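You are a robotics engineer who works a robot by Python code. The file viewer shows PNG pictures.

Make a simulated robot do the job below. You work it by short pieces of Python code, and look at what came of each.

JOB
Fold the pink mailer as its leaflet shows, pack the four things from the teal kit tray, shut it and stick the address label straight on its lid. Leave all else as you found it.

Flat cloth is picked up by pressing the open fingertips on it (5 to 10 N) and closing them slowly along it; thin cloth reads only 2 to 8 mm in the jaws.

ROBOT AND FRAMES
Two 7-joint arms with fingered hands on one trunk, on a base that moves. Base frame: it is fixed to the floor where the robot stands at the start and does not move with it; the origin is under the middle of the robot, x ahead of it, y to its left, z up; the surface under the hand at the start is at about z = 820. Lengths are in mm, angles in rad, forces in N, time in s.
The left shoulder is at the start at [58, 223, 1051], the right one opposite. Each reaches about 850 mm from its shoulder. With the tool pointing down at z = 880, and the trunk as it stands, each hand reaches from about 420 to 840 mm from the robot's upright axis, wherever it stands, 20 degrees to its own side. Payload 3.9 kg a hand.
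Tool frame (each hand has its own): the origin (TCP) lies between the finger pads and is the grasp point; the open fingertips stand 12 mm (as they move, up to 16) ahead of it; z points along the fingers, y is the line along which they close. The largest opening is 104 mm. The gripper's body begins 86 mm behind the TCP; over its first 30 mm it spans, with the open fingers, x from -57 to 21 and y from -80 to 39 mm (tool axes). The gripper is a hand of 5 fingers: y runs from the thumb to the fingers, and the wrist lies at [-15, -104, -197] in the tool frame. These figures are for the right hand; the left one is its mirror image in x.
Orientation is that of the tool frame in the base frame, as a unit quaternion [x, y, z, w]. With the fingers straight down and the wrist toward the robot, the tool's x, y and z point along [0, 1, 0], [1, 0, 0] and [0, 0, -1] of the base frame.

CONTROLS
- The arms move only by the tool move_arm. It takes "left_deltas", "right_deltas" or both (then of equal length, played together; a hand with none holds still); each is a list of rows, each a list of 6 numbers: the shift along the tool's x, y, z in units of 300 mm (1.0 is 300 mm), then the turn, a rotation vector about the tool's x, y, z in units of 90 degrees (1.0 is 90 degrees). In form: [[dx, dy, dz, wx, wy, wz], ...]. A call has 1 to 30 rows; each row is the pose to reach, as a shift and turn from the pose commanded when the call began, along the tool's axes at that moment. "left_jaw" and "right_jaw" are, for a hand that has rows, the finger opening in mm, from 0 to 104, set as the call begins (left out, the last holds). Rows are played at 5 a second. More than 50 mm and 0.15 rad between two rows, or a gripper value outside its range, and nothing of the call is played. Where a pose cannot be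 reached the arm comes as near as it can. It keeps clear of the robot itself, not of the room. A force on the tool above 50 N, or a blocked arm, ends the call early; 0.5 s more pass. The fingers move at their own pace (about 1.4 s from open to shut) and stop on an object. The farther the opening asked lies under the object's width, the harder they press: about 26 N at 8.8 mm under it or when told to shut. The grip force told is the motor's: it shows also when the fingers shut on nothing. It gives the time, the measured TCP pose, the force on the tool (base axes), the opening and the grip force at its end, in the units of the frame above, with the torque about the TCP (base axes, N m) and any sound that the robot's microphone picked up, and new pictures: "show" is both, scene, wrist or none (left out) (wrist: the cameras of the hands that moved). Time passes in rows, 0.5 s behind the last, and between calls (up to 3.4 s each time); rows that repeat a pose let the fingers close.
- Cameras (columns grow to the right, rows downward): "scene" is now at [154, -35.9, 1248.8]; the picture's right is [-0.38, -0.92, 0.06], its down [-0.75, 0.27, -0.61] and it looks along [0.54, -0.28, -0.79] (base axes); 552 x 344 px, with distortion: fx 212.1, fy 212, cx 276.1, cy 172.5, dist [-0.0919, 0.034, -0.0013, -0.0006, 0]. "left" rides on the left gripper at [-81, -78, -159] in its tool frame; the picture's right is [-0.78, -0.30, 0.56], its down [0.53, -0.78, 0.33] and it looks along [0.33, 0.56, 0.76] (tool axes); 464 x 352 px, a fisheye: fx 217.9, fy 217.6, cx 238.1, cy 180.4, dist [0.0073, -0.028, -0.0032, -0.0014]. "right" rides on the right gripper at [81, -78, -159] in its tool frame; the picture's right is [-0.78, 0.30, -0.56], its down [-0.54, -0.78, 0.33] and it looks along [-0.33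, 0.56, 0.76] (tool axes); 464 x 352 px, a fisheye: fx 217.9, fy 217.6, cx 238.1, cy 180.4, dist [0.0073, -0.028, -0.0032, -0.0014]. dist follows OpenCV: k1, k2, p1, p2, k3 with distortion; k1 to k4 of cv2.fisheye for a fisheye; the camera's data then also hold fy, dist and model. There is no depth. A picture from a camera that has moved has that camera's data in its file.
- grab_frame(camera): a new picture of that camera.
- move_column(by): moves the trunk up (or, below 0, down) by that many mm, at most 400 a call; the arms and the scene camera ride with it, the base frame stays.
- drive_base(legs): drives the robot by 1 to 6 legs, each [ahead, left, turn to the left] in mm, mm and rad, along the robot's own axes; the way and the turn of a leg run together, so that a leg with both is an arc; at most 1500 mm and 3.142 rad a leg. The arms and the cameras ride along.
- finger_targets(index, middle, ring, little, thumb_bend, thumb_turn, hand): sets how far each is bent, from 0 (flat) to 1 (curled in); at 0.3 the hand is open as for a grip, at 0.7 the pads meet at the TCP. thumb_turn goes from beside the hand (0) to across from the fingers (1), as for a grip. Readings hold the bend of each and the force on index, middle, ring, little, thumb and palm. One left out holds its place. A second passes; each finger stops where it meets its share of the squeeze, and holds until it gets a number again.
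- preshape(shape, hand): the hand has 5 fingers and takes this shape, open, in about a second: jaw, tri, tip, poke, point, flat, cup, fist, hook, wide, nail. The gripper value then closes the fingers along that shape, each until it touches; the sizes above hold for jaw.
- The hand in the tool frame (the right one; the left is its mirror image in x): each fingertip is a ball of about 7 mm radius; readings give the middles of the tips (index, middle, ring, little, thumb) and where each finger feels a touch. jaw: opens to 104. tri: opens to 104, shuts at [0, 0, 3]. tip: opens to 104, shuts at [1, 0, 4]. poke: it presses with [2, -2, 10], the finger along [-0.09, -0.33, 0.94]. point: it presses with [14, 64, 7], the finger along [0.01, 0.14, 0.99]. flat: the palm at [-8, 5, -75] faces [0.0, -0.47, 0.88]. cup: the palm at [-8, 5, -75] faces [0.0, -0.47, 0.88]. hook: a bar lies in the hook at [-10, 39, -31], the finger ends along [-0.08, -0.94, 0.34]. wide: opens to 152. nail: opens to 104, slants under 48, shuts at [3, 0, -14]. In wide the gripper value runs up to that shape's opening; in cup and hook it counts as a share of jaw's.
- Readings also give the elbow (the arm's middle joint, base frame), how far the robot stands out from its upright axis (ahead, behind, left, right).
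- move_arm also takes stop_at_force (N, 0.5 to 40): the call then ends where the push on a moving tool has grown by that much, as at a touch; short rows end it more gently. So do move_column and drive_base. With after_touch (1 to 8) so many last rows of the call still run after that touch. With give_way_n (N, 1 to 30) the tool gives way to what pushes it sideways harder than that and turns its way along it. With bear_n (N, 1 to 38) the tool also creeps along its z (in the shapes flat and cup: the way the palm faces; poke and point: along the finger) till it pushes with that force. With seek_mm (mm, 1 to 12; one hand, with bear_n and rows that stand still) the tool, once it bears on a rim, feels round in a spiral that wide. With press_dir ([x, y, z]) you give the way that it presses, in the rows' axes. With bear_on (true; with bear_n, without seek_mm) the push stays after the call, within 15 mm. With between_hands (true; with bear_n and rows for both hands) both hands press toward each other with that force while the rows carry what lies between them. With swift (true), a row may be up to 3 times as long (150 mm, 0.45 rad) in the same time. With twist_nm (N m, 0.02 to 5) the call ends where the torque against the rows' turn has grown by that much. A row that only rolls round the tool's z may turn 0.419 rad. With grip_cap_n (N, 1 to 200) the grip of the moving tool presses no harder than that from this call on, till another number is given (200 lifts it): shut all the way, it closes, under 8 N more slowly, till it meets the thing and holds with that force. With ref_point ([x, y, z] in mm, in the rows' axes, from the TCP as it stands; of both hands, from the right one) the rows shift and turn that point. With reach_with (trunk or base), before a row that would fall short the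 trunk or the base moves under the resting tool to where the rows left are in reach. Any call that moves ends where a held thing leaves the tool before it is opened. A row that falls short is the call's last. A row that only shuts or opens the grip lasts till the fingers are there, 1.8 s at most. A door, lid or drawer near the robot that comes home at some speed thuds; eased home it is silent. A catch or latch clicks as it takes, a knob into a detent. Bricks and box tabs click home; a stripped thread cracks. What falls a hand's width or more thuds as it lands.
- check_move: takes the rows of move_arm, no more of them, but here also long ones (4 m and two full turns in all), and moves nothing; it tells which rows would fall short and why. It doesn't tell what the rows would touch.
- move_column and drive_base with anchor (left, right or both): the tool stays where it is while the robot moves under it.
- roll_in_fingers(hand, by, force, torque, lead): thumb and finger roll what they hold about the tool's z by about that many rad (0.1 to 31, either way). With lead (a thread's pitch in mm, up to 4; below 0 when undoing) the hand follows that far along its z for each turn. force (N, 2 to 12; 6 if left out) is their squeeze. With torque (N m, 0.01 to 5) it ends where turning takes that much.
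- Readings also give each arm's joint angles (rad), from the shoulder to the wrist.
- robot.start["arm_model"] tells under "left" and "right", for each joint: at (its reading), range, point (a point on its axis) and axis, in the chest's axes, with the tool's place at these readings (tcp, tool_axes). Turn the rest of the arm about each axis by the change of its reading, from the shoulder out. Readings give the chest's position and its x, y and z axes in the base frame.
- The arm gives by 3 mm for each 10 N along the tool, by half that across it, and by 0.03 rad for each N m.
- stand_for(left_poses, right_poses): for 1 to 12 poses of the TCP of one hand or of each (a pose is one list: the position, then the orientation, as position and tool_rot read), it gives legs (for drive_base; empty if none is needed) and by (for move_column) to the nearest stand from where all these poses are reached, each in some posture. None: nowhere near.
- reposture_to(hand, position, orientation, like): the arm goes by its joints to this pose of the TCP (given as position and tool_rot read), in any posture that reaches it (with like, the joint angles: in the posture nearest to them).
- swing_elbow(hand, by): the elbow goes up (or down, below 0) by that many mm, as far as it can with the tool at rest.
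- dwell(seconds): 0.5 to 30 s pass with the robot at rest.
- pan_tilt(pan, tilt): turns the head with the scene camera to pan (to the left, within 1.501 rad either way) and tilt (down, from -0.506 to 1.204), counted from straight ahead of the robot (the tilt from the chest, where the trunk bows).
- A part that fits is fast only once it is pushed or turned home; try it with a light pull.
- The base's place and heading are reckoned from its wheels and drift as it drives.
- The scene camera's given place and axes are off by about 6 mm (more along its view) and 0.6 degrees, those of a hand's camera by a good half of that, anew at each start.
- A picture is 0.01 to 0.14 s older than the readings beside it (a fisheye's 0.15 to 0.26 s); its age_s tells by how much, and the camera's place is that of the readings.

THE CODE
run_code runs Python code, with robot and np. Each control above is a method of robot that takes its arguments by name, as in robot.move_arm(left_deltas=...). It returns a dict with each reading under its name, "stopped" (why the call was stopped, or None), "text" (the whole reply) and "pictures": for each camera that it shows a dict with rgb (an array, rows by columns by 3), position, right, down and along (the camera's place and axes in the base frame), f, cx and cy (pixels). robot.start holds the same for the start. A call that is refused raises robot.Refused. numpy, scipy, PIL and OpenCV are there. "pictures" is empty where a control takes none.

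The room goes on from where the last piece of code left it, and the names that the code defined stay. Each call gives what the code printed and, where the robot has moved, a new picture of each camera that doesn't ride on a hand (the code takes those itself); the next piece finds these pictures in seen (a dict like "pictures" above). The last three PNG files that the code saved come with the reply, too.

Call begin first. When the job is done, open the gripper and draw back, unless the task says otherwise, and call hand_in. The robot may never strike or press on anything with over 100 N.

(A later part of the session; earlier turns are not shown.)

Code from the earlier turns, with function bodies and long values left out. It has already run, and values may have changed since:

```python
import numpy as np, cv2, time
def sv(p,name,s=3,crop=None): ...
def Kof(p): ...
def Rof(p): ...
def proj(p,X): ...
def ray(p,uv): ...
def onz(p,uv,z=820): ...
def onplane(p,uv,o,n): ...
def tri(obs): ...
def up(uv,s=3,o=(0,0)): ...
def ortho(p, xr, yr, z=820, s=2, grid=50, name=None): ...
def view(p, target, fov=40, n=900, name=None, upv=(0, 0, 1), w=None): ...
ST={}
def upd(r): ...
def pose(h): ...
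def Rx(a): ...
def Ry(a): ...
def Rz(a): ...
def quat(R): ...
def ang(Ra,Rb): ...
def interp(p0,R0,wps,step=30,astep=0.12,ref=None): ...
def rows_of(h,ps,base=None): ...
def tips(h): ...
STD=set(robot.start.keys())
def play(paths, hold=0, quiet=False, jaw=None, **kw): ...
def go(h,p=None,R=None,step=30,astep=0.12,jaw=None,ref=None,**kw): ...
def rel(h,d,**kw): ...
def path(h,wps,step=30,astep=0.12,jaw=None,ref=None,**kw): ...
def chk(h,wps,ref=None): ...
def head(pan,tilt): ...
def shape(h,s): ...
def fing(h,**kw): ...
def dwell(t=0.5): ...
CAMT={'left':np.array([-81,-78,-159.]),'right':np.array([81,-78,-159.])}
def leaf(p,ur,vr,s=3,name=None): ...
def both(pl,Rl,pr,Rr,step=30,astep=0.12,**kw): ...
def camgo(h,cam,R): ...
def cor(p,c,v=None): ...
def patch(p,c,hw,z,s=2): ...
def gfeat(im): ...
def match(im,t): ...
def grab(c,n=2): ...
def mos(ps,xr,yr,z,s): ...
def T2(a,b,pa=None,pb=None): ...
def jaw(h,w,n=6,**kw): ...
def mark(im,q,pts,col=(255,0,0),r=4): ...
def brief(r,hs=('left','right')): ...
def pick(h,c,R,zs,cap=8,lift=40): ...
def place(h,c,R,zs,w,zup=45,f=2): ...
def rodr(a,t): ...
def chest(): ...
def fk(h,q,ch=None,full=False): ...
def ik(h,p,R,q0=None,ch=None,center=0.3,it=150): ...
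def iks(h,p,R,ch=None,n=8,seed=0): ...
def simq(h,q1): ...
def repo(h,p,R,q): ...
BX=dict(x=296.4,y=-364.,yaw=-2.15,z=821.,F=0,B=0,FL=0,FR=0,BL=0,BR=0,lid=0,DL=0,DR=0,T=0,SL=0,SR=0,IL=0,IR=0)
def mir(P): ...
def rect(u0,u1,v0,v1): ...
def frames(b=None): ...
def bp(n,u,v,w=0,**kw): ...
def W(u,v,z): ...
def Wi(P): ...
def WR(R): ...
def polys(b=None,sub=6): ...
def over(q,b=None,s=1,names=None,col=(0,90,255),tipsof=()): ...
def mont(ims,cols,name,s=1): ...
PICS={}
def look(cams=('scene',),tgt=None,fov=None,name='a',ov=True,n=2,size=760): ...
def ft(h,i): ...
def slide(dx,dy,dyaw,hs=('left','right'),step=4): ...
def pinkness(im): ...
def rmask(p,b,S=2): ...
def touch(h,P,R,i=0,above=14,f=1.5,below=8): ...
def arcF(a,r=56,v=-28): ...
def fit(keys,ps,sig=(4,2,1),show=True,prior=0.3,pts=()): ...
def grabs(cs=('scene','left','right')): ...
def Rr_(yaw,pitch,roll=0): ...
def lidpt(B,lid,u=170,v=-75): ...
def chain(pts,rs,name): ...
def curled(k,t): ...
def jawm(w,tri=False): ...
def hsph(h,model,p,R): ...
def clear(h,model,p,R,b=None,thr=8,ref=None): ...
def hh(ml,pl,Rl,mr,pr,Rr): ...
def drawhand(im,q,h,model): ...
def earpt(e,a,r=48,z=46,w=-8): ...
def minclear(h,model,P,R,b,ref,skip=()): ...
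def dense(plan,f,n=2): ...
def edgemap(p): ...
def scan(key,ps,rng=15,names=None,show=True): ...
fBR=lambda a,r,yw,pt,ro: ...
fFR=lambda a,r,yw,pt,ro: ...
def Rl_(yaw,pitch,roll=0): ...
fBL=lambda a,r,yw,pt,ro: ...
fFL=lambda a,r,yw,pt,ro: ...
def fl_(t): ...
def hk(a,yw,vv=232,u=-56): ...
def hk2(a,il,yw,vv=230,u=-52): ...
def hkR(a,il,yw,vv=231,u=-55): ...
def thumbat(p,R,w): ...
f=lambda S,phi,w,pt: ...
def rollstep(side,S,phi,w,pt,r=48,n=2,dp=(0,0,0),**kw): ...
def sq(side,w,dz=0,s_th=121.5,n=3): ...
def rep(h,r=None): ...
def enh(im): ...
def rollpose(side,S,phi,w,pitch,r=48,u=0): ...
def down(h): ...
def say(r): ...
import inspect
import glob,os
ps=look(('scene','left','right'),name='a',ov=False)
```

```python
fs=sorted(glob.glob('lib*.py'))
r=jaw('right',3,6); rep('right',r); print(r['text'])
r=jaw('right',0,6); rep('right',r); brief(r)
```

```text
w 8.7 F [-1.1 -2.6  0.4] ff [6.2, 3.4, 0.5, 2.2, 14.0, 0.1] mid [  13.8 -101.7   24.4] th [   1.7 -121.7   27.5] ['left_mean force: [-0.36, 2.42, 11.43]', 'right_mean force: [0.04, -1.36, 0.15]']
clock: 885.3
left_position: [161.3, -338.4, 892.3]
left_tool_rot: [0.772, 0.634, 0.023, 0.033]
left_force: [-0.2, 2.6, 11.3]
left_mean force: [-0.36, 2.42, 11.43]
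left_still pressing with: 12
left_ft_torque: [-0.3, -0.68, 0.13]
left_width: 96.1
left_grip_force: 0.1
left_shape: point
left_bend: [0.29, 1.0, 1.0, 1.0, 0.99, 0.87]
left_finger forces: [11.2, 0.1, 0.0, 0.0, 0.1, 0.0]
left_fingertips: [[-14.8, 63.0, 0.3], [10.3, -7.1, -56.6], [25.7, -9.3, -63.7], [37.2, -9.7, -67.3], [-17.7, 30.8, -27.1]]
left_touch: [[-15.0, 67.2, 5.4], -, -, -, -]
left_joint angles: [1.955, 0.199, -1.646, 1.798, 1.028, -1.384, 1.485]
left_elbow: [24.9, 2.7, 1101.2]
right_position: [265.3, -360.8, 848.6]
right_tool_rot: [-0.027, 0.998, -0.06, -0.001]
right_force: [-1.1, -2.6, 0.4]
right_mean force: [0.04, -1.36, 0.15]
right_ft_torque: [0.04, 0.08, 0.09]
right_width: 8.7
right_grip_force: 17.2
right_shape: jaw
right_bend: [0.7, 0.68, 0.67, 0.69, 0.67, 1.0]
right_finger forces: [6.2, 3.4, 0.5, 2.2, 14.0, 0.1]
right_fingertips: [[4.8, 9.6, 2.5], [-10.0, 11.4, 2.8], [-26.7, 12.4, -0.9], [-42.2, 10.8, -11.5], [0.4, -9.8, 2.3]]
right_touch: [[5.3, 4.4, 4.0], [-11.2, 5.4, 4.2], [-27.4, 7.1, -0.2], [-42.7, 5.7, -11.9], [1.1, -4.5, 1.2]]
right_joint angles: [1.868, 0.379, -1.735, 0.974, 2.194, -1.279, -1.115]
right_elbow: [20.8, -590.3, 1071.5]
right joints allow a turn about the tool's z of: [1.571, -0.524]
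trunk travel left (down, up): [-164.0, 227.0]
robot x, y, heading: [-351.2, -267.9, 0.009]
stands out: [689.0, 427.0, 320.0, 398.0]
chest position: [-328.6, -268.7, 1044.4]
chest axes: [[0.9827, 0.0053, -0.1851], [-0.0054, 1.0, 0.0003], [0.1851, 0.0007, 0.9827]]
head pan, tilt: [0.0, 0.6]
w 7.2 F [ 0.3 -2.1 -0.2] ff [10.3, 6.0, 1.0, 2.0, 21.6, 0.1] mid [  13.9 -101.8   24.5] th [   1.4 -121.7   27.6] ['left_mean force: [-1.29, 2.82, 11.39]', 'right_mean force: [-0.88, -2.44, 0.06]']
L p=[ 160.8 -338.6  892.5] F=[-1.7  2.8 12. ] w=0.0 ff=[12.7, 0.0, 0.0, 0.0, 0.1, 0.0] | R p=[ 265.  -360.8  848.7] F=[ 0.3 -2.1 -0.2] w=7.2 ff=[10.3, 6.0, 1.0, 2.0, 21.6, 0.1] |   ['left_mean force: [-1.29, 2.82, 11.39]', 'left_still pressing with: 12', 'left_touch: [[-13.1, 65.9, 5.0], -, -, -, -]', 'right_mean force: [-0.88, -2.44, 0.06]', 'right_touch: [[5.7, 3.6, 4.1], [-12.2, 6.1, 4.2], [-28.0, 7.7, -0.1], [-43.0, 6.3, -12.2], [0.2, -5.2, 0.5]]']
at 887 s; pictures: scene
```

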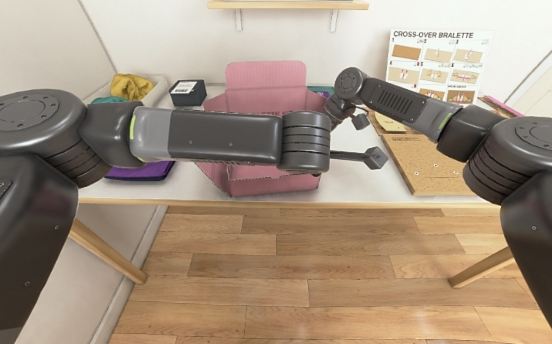

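```python
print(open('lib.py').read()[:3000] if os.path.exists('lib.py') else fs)
print(fs)
r=rel('left',(0,0,25),step=5); rep('right',r); print(say(r))
print(CAMT); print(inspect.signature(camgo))
```

```text
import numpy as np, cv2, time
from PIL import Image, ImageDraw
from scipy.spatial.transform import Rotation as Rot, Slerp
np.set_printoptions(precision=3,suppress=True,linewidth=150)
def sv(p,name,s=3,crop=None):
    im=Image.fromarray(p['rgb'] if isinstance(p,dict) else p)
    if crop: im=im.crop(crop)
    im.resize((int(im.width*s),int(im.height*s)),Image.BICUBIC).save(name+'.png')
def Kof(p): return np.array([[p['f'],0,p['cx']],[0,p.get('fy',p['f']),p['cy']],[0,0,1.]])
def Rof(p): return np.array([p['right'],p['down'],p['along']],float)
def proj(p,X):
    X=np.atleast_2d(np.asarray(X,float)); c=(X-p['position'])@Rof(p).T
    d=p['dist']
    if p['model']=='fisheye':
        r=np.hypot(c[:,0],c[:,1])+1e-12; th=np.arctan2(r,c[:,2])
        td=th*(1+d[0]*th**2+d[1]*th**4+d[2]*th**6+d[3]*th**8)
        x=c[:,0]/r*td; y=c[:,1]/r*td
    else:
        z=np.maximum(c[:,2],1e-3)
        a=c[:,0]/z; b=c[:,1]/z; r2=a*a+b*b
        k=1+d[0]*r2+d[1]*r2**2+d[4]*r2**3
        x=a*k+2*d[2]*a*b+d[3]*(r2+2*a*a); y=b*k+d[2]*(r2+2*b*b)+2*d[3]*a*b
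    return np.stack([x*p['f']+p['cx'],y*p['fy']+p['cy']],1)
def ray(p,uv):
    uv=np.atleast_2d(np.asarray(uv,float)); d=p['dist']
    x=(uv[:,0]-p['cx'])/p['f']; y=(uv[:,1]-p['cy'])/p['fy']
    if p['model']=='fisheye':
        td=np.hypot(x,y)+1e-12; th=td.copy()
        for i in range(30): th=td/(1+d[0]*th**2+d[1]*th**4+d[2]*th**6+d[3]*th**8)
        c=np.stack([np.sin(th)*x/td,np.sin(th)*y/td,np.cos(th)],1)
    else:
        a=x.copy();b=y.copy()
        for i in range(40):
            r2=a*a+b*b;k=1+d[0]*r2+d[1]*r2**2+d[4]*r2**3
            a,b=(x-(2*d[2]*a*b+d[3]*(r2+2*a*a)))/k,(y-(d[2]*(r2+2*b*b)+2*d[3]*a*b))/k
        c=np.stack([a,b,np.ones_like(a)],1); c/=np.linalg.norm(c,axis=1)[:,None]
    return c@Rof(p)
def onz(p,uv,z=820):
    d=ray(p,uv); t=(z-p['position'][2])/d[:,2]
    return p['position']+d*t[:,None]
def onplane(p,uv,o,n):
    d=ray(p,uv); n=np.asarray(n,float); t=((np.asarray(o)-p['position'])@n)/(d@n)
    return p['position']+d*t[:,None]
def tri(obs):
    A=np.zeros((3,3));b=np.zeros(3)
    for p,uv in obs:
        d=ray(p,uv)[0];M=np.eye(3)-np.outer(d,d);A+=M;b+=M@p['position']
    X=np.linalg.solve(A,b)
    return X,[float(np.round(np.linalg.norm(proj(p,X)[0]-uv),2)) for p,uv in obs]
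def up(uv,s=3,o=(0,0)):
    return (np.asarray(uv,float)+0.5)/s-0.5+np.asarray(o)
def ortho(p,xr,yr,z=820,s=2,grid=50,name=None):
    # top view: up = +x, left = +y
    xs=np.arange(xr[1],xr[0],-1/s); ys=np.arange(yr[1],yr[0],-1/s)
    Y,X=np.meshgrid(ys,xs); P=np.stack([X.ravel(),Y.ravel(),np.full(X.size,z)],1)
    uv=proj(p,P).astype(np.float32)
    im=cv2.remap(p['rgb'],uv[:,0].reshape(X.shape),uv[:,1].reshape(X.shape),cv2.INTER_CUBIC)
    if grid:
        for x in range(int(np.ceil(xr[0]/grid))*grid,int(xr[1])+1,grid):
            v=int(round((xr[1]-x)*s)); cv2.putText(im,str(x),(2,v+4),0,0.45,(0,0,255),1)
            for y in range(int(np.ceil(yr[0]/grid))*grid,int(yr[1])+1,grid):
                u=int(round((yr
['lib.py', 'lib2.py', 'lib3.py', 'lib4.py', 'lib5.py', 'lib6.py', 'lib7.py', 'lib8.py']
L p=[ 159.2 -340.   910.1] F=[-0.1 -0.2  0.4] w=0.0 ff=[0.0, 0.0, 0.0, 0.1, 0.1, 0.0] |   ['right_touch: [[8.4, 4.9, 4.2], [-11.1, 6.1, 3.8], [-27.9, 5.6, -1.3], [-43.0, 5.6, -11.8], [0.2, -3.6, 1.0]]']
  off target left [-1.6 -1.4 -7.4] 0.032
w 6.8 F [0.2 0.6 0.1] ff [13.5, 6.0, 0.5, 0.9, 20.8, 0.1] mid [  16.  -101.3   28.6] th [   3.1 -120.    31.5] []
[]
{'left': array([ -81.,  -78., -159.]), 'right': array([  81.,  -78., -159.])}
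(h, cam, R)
at 889 s; pictures: scene
```

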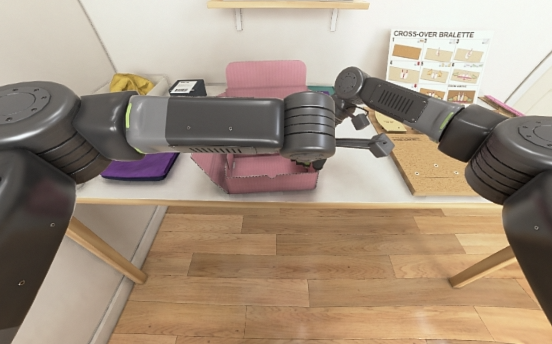

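```python
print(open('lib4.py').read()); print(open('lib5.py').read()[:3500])
BX.update(roll=0,z=821.5)
for yaw,pt in [(60,0),(60,15),(75,10),(45,10)]:
    R=Rl_(yaw,pt); P=W(-30,-10,110)
    cam=P+R@CAMT['left']; al=R@np.array([0.33,0.56,0.76])
    print(yaw,pt,np.round(Wi(cam)),np.round(Rz(-BX['yaw'])@al,2),clear('left','point',P,R),ik('left',P,R)[1:])
```

```text
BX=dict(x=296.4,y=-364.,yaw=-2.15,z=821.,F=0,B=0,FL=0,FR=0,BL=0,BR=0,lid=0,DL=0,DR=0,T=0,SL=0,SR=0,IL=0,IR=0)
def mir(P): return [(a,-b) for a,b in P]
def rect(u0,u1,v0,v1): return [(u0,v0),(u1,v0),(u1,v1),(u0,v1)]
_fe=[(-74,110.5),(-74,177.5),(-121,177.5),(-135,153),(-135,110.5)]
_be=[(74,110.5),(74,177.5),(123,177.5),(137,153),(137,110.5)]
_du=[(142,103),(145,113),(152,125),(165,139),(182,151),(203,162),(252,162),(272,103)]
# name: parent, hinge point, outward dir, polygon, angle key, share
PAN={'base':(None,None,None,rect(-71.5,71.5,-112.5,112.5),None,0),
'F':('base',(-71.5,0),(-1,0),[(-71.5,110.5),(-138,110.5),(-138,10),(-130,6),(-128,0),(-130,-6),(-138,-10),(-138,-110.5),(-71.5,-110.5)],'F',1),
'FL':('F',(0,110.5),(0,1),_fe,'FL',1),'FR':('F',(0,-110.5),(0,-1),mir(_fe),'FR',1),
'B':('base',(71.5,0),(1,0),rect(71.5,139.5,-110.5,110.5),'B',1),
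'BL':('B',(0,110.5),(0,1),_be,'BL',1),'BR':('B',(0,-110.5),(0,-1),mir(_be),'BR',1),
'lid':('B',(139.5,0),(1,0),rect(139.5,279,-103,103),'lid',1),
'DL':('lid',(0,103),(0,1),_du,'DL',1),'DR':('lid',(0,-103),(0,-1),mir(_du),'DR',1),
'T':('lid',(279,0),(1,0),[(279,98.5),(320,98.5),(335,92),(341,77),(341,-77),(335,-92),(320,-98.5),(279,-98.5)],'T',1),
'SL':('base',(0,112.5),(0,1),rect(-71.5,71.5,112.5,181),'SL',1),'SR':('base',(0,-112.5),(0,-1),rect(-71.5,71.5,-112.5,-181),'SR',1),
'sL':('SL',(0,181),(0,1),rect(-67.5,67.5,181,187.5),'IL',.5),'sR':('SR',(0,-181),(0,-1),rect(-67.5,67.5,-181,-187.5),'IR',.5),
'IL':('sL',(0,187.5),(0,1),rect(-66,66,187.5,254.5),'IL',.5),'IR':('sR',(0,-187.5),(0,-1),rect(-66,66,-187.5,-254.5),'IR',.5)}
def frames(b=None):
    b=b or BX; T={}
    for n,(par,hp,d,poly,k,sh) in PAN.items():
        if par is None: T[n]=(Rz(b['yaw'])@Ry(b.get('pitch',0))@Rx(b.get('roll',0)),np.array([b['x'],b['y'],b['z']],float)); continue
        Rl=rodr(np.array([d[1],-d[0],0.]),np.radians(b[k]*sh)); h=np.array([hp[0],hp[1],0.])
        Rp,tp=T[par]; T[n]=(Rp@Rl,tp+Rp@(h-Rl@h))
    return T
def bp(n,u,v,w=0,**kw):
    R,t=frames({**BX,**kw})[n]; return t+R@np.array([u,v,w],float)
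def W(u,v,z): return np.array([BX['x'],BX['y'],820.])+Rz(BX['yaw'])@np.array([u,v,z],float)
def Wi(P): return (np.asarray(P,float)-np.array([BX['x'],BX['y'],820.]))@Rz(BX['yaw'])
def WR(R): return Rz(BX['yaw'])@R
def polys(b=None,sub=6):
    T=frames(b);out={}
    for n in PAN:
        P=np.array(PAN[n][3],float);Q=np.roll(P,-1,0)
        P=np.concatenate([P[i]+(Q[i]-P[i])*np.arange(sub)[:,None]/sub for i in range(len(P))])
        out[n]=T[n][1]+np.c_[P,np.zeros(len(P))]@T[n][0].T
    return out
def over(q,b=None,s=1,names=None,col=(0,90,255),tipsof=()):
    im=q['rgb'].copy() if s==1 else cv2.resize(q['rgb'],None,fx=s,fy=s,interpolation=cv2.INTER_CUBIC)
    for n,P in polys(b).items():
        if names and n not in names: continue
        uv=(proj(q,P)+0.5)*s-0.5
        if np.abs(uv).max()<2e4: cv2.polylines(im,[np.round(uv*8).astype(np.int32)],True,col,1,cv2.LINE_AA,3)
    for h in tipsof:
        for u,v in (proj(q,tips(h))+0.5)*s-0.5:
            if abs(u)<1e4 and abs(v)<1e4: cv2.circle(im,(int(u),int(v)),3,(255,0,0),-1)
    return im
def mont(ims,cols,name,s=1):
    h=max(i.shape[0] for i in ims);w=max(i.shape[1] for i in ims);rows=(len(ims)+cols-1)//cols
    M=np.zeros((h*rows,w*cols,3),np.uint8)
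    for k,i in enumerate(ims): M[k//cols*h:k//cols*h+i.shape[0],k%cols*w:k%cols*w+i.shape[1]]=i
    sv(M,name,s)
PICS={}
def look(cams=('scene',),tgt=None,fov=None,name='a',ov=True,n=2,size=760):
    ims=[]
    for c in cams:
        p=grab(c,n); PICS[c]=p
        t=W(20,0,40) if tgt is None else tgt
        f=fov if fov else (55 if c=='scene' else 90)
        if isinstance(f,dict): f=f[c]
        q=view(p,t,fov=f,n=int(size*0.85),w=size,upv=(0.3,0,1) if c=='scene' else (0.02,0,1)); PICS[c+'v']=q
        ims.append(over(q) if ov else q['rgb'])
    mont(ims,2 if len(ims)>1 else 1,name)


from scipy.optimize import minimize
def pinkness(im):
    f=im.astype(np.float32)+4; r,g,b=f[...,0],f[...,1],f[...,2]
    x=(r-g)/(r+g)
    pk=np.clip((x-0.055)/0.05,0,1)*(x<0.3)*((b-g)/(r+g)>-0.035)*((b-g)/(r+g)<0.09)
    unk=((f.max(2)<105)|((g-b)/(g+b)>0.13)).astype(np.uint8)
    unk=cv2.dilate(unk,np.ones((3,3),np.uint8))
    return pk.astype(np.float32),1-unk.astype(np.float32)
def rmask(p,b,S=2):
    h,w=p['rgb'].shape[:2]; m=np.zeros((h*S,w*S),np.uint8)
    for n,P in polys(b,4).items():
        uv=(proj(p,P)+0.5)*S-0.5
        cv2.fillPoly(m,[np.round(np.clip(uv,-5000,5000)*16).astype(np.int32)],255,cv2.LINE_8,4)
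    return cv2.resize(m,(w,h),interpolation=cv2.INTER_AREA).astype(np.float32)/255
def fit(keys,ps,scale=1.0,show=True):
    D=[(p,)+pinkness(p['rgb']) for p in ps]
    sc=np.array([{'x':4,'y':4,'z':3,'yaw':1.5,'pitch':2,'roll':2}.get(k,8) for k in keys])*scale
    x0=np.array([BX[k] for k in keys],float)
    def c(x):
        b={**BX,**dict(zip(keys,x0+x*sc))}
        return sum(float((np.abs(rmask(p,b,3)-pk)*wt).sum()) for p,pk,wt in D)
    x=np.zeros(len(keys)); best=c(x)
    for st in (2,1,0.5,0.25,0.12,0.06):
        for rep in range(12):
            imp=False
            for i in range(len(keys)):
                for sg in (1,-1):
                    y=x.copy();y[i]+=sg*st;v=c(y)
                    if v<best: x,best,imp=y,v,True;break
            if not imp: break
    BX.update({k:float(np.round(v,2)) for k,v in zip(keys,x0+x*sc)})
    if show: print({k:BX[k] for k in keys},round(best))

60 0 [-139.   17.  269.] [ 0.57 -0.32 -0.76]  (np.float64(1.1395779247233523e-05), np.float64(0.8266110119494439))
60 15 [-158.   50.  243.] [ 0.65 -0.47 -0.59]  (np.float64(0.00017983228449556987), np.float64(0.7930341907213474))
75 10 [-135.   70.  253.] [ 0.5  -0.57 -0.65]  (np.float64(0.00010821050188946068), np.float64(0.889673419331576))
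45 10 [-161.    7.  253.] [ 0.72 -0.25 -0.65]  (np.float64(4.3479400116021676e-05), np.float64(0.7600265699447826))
at 889 s; pictures: none, as the robot has not moved
```

```python
p,R=pose('left')
path('left',[(p+[0,0,25],R),(W(-20,10,115),Rl_(90,5))],step=25)
ps=grabs()
fit(['x','y','yaw','z','roll','pitch'],ps)
look(('left','right','scene'),tgt=W(0,-105,30),fov={'left':45,'right':60,'scene':35},ov=False)
```

```text
L p=[ 226.6 -241.4  933.4] F=[ 0.4  0.3 -0.1] w=0.0 ff=[0.0, 0.1, 0.0, 0.0, 0.1, 0.0] |   ['right_touch: [[5.7, 5.3, 4.2], [-10.0, 4.6, 4.6], -, [-43.1, 3.3, -12.6], [0.2, -4.1, 1.0]]']
{'x': 256.15, 'y': -251.75, 'yaw': 2.54, 'z': 820.58, 'roll': -0.43, 'pitch': -0.14} 1360
at 892 s; pictures: scene, a.png
```

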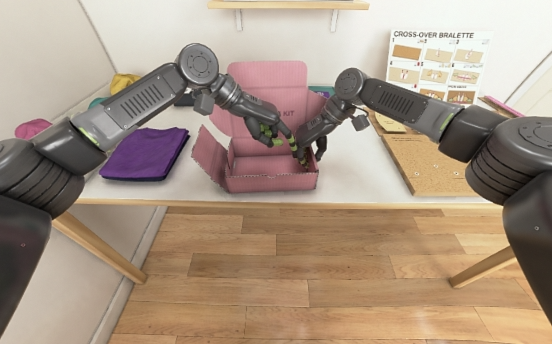

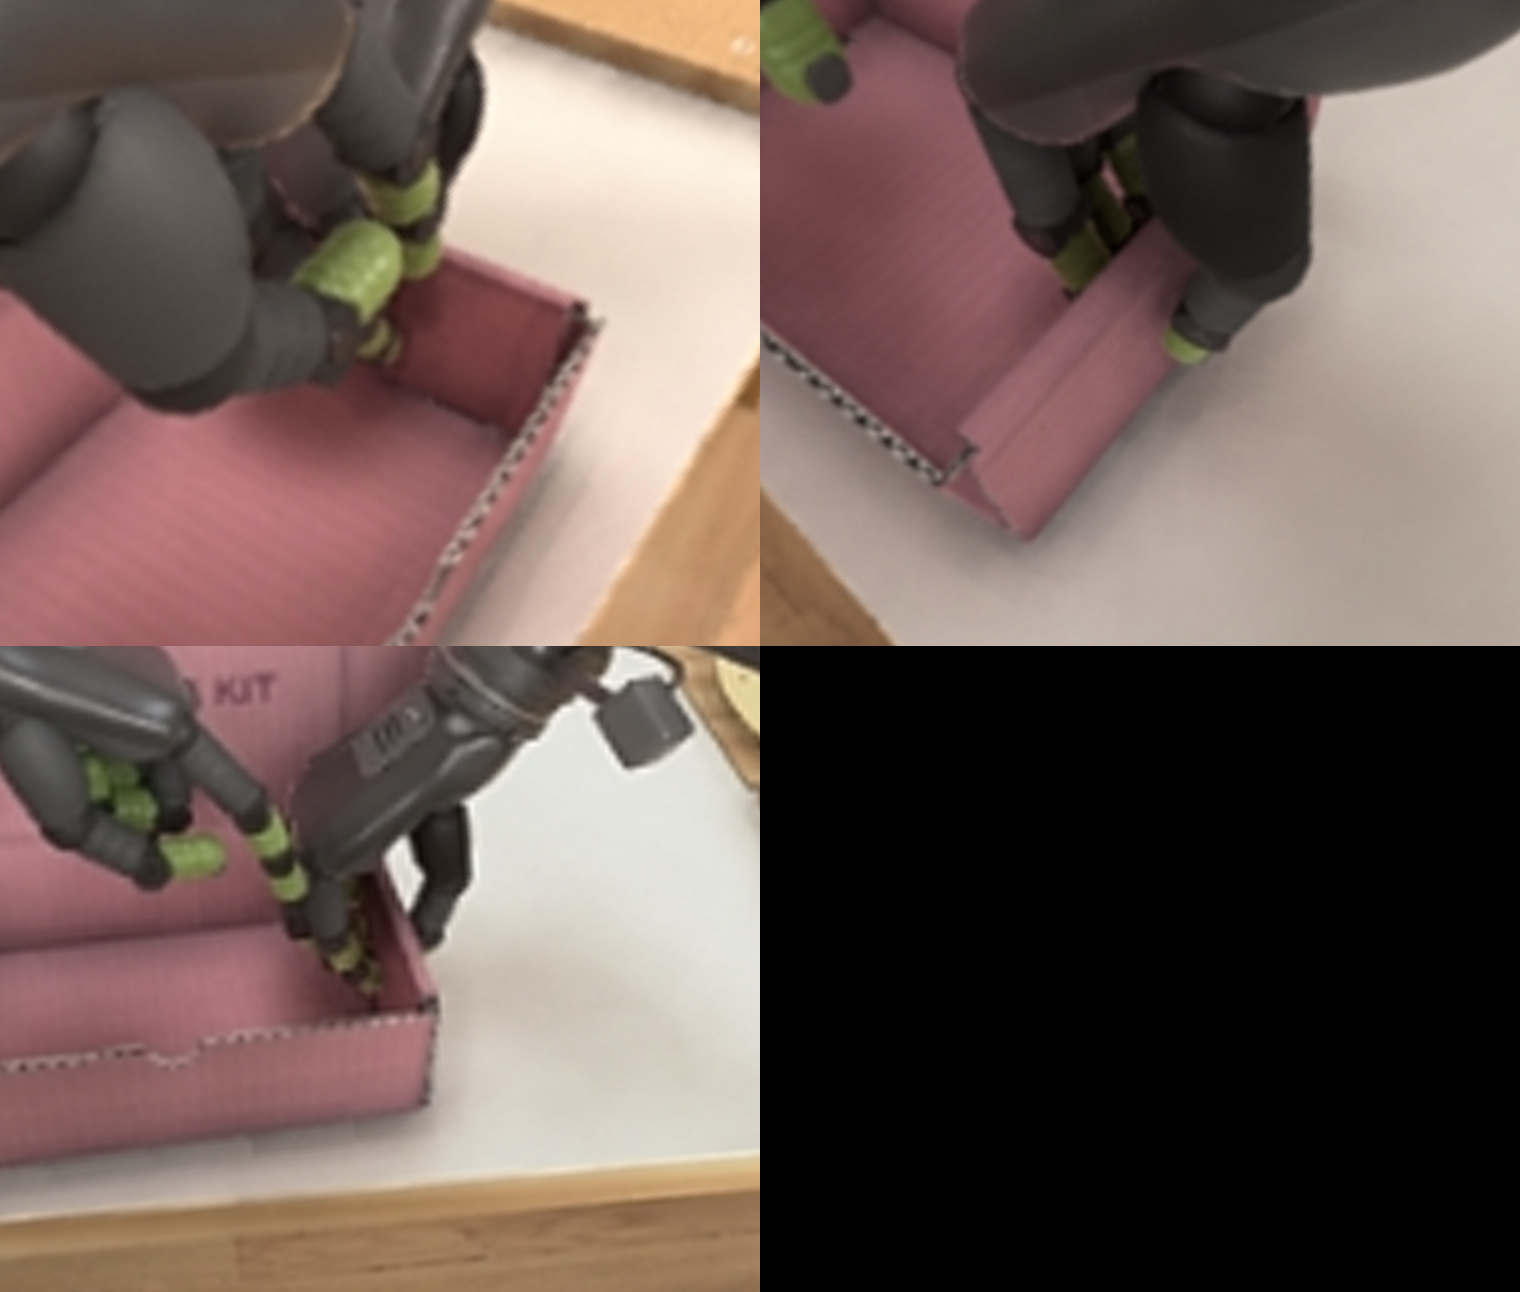

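```python
for w in (8,12,16,22):
    r=jaw('right',w,5); rep('right',r)
look(('left','right','scene'),tgt=W(0,-105,30),fov={'left':45,'right':60,'scene':35},ov=False)
```

```text
w 10.2 F [-0.3  0.  -0.3] ff [0.8, 0.4, 0.3, 0.0, 1.7, 0.0] mid [ 15.5 -98.8  26.2] th [   5.  -120.8   30.6] ['left_mean force: [0.07, 0.02, 0.07]', 'right_mean force: [-0.33, 0.05, 0.27]']
w 13.9 F [-0.5  0.7 -0.3] ff [0.3, 0.1, 0.0, 0.1, 0.3, 0.0] mid [ 16.3 -97.7  25.3] th [   5.1 -122.2   30.5] ['left_mean force: [-0.02, -0.1, -0.02]', 'right_mean force: [0.01, -0.06, -0.06]']
w 15.5 F [-0.3  0.1  0. ] ff [0.1, 0.0, 0.0, 0.1, 0.1, 0.1] mid [ 15.8 -92.9  23.9] th [   4.5 -124.    29.2] ['left_mean force: [-0.14, -0.13, -0.02]', 'right_mean force: [0.07, 0.03, -0.09]']
w 21.4 F [-0.1  0.8  0.4] ff [0.1, 0.0, 0.0, 0.1, 0.0, 0.1] mid [ 15.7 -90.5  23.8] th [   5.4 -127.    29.5] ['left_mean force: [-0.32, 0.11, 0.08]', 'right_mean force: [-0.02, 0.1, -0.13]']
at 898 s; pictures: scene, a.png
```

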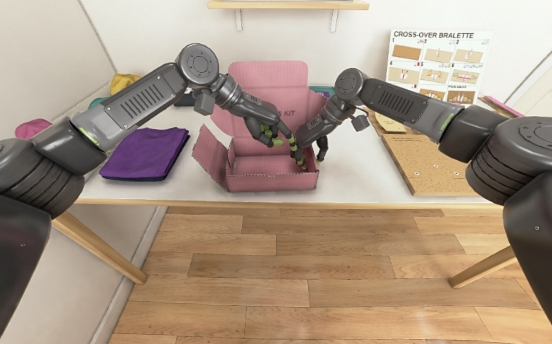

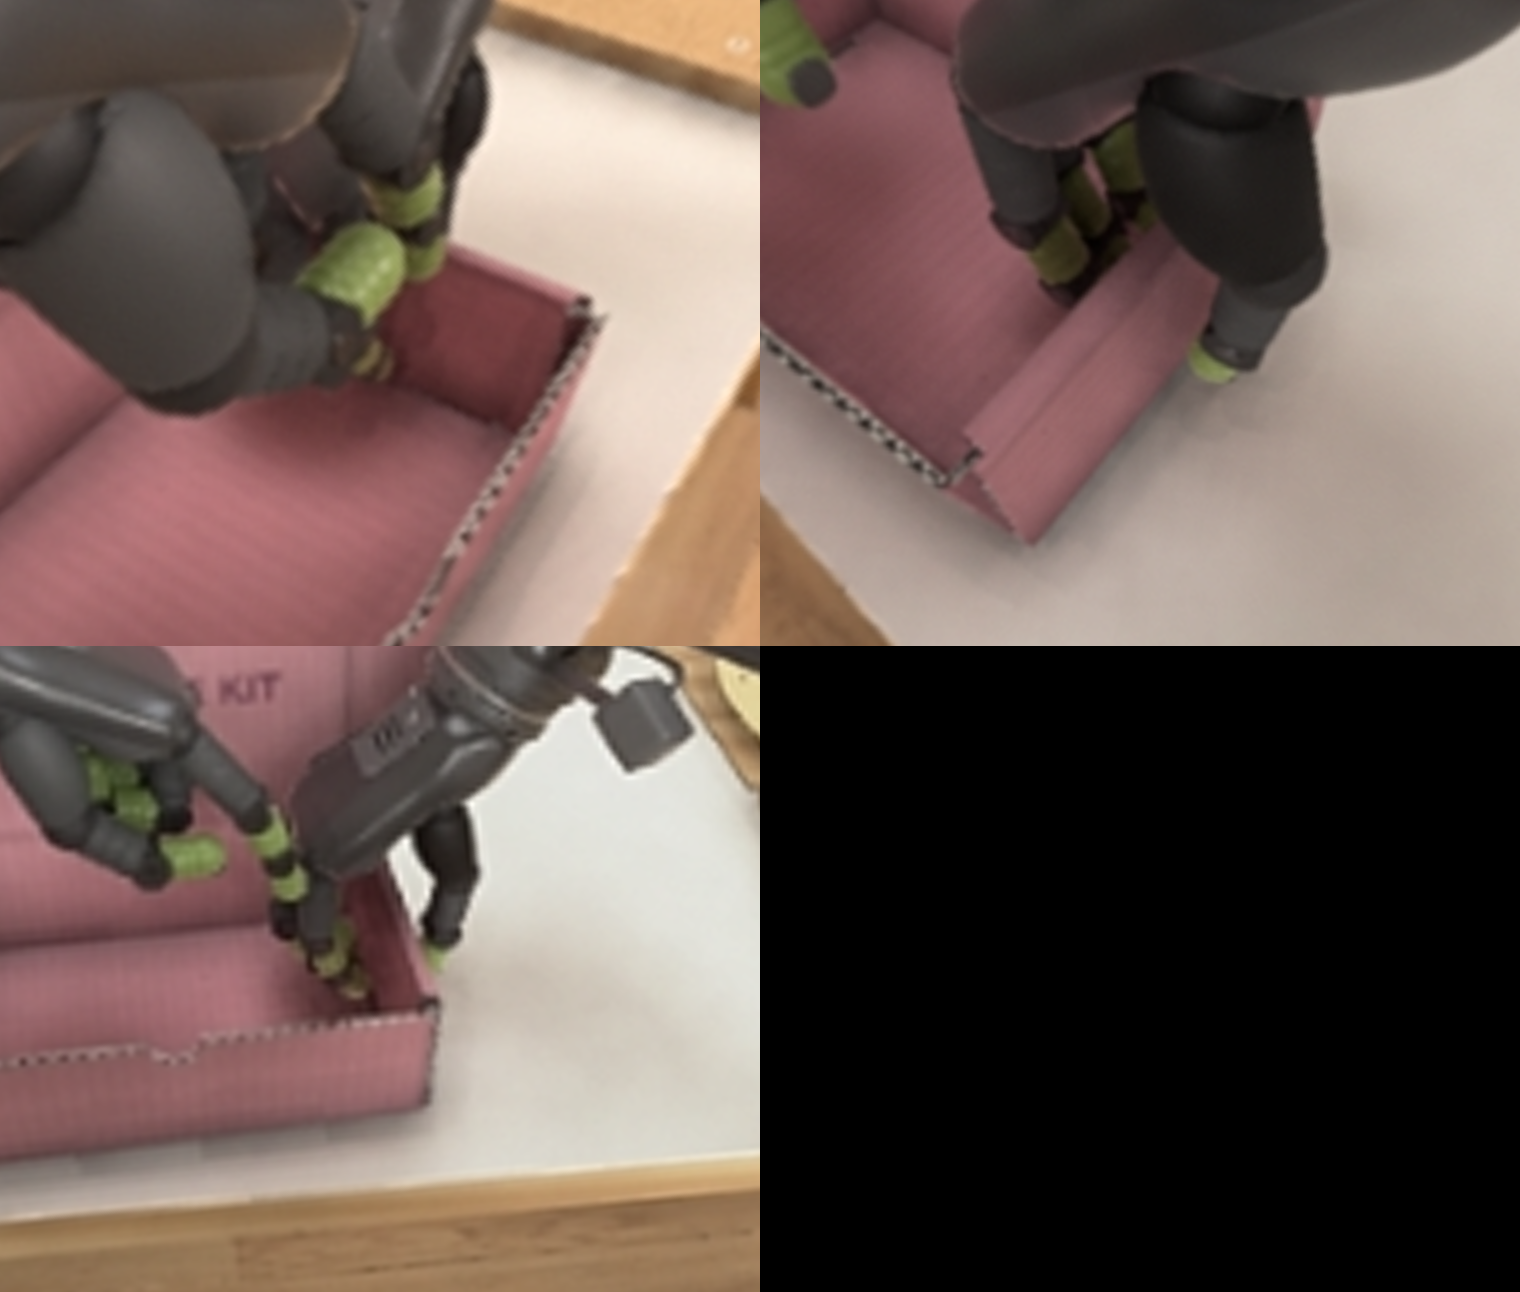

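```python
print(sorted(STD))
_upd=upd
SND=[]
def upd(r):
    _upd(r)
    for l in r['text'].split('\n'):
        if any(k in l.lower() for k in ('click','thud','sound','crack','heard','microph','snap')):
            SND.append((r.get('clock'),l)); print('   SOUND',r.get('clock'),l)
    return r
jaw('right',36,4)
rel('right',(0,0,85),step=15)
go('right',W(-20,-170,150),Rr_(70,0))
go('left',W(-10,-40,100),Rl_(120,0))
ps=grabs()
BX.update(IR=180,SR=88)
fit(['x','y','yaw','z','roll','pitch','B','SL'],ps)
look(('left','right','scene'),tgt=W(0,-105,30),fov={'left':55,'right':60,'scene':35},ov=False)
```

```text
['arm_model', 'chest axes', 'chest position', 'clock', 'head pan, tilt', 'left_bend', 'left_elbow', 'left_finger forces', 'left_fingertips', 'left_force', 'left_ft_torque', 'left_grip_force', 'left_joint angles', 'left_position', 'left_shape', 'left_tool_rot', 'left_width', 'pictures', 'right_bend', 'right_elbow', 'right_finger forces', 'right_fingertips', 'right_force', 'right_ft_torque', 'right_grip_force', 'right_joint angles', 'right_position', 'right_shape', 'right_tool_rot', 'right_width', 'robot x, y, heading', 'stands out', 'stopped', 'text', 'trunk travel left (down, up)']
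R p=[ 266.  -360.9  933.2] F=[ 0.  -0.8 -0.3] w=35.0 ff=[0.0, 0.0, 0.0, 0.0, 0.1, 0.1] |   
R p=[ 243.7 -421.7  971.6] F=[ 0.3 -0.3 -0.6] w=35.4 ff=[0.0, 0.0, 0.1, 0.0, 0.0, 0.0] |   
L p=[ 248.4 -291.   922.6] F=[ 0.5 -1.   0.7] w=0.0 ff=[0.1, 0.1, 0.1, 0.0, 0.0, 0.0] |   
{'x': 254.24, 'y': -251.49, 'yaw': 2.93, 'z': 821.58, 'roll': -2.22, 'pitch': 1.51, 'B': 76.74, 'SL': 66.22} 753
at 905 s; pictures: scene, a.png
```

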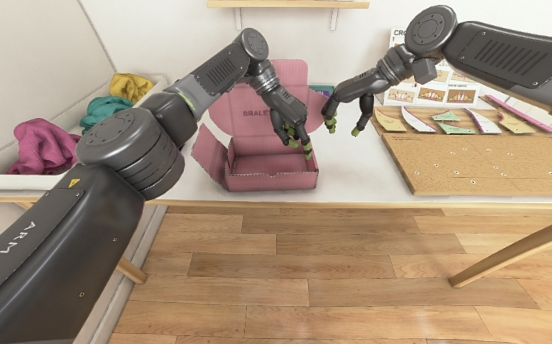

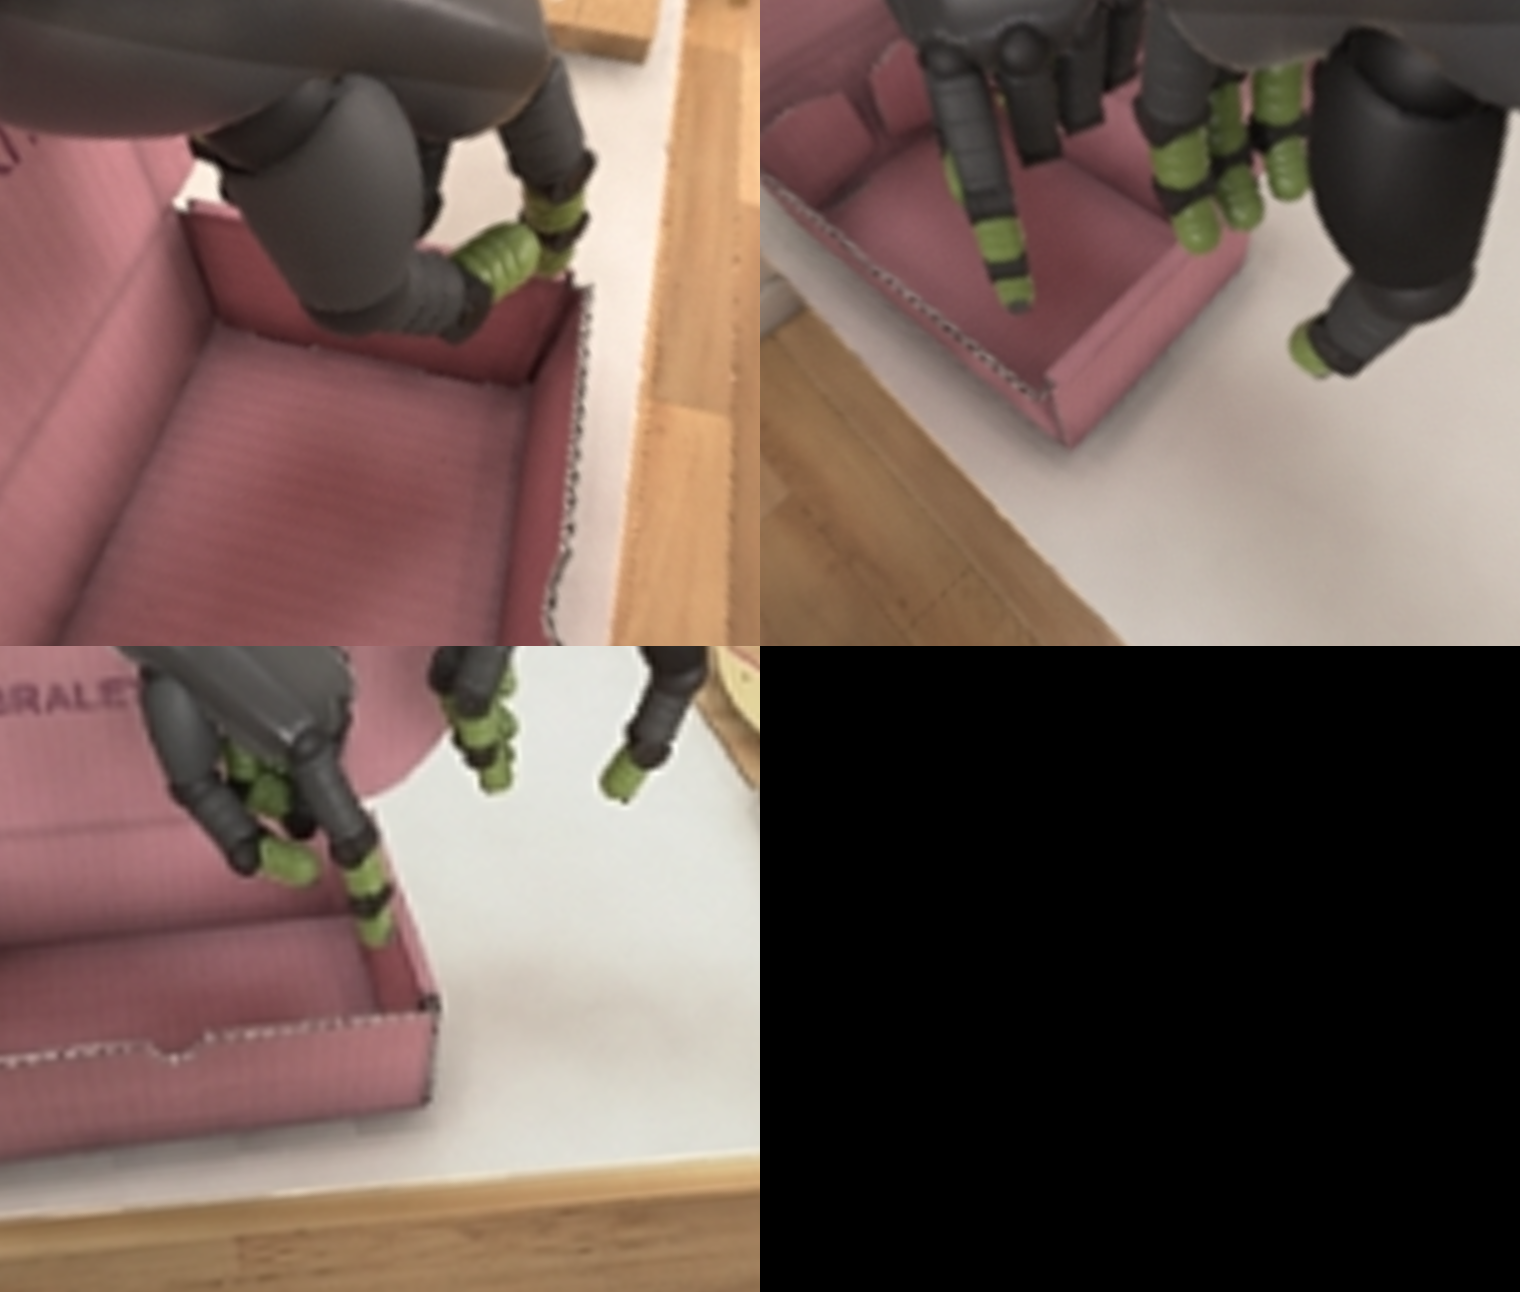

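```python
BX.update(roll=0,pitch=0,z=821.5,B=82)
go('right',W(-60,-290,200),Rr_(45,0),quiet=True)
def camchk(h,cam,R,tgt,model='point'):
    P=cam-R@CAMT[h]
    ax={'left':np.array([[-0.78,-0.30,0.56],[0.53,-0.78,0.33],[0.33,0.56,0.76]]),'right':np.array([[-0.78,0.30,-0.56],[-0.54,-0.78,0.33],[-0.33,0.56,0.76]])}[h]@R.T
    q=dict(PICS[h]); q.update(position=cam,right=ax[0],down=ax[1],along=ax[2])
    e=ik(h,P,R)
    print('TCP',np.round(Wi(P)),'uv',np.round(proj(q,tgt)).tolist(),'d',np.round(np.linalg.norm(np.atleast_2d(tgt)-cam,axis=1)),clear(h,model,P,R,thr=15),'ik',round(e[1],1),round(e[2],2))
T=np.array([W(-38,-107,2),W(38,-107,2)])
for yaw,pt,cam in [(100,40,(-60,-10,150)),(105,45,(-50,-10,150)),(110,45,(-45,-10,150)),(110,40,(-45,-20,150)),(115,45,(-35,-15,145))]:
    print(yaw,pt,cam); camchk('left',W(*cam),Rl_(yaw,pt),T)
```

```text
100 40 (-60, -10, 150)
TCP [  -8. -184.   78.] uv [[337.0, 310.0], [255.0, 349.0]] d [178. 202.] wrist/lid:-5 ik 0.0 0.26
105 45 (-50, -10, 150)
TCP [ -15. -193.   93.] uv [[345.0, 327.0], [260.0, 370.0]] d [177. 198.] wrist/lid:-17 wrist/T:11 flange/lid:14 ik 0.4 0.09
110 45 (-45, -10, 150)
TCP [ -26. -195.   93.] uv [[342.0, 331.0], [257.0, 378.0]] d [177. 195.] wrist/lid:-23 wrist/T:7 flange/lid:11 ik 10.6 0.0
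110 40 (-45, -20, 150)
TCP [ -24. -200.   78.] uv [[343.0, 322.0], [258.0, 373.0]] d [172. 191.] wrist/lid:-23 wrist/T:4 flange/lid:11 ik 13.9 0.0
115 45 (-35, -15, 145)
TCP [ -32. -201.   88.] uv [[345.0, 331.0], [258.0, 386.0]] d [170. 185.] wrist/lid:-34 flange/lid:3 wrist/T:5 ik 24.8 0.0
at 907 s; pictures: scene
```

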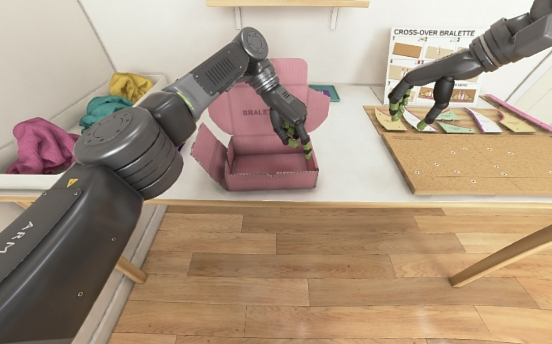

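```python
for yaw,pt,cam in [(90,35,(-75,0,165)),(85,35,(-75,0,165)),(80,30,(-75,-10,170)),(75,35,(-75,0,165))]:
    print(yaw,pt,cam); camchk('left',W(*cam),Rl_(yaw,pt),T)
```

```text
90 35 (-75, 0, 165)
TCP [   6. -155.   79.] uv [[335.0, 285.0], [262.0, 314.0]] d [198. 225.]  ik 0.0 0.41
85 35 (-75, 0, 165)
TCP [  19. -147.   79.] uv [[344.0, 277.0], [270.0, 303.0]] d [198. 225.] f3_0/DR:13 f3_1/DR:14 palm/DR:14 ik 0.0 0.44
80 30 (-75, -10, 170)
TCP [  30. -141.   71.] uv [[349.0, 265.0], [274.0, 287.0]] d [197. 225.] f3_0/DR:5 palm/DR:6 f3_1/DR:6 palm/lid:10 f2_0/DR:11 f2_1/DR:12 f3_2/DR:14 f3_0/lid:15 ik 0.0 0.48
75 35 (-75, 0, 165)
TCP [  43. -129.   79.] uv [[363.0, 264.0], [288.0, 282.0]] d [198. 225.] palm/lid:2 f3_0/DR:3 f3_0/lid:3 f3_1/DR:4 f3_1/lid:4 f2_0/DR:7 f2_1/DR:8 f3_2/lid:8 palm/DR:9 f3_2/DR:13 f1_0/DR:15 ik 0.0 0.52
at 907 s; pictures: none, as the robot has not moved
```

```python
R=Rl_(90,35); P=W(-75,0,165)-R@CAMT['left']
path('left',[(W(-20,-60,130),Rl_(95,10)),(P+[0,0,30],R),(P,R)],step=25)
p=grab('left',6); PICS['left']=p
q=view(p,W(0,-107,25),fov=55,n=900,w=1400,upv=(0,0,1)); sv(q['rgb'],'a',1)
ps=[grab('scene',3),p,grab('right',3)]
fit(['x','y','yaw','z','roll','pitch','B','SL','SR','F'],ps)
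sv(over(q),'b',1)
```

```text
L p=[ 268.4 -407.   898.7] F=[ 0.   0.2 -0.3] w=0.0 ff=[0.0, 0.0, 0.0, 0.0, 0.0, 0.0] |   
{'x': 278.7, 'y': -253.71, 'yaw': -1.3, 'z': 814.17, 'roll': -2.14, 'pitch': -3.03, 'B': 84.14, 'SL': -7.99, 'SR': 78.47, 'F': 74.32} 2861
at 910 s; pictures: scene, a.png, b.png
```

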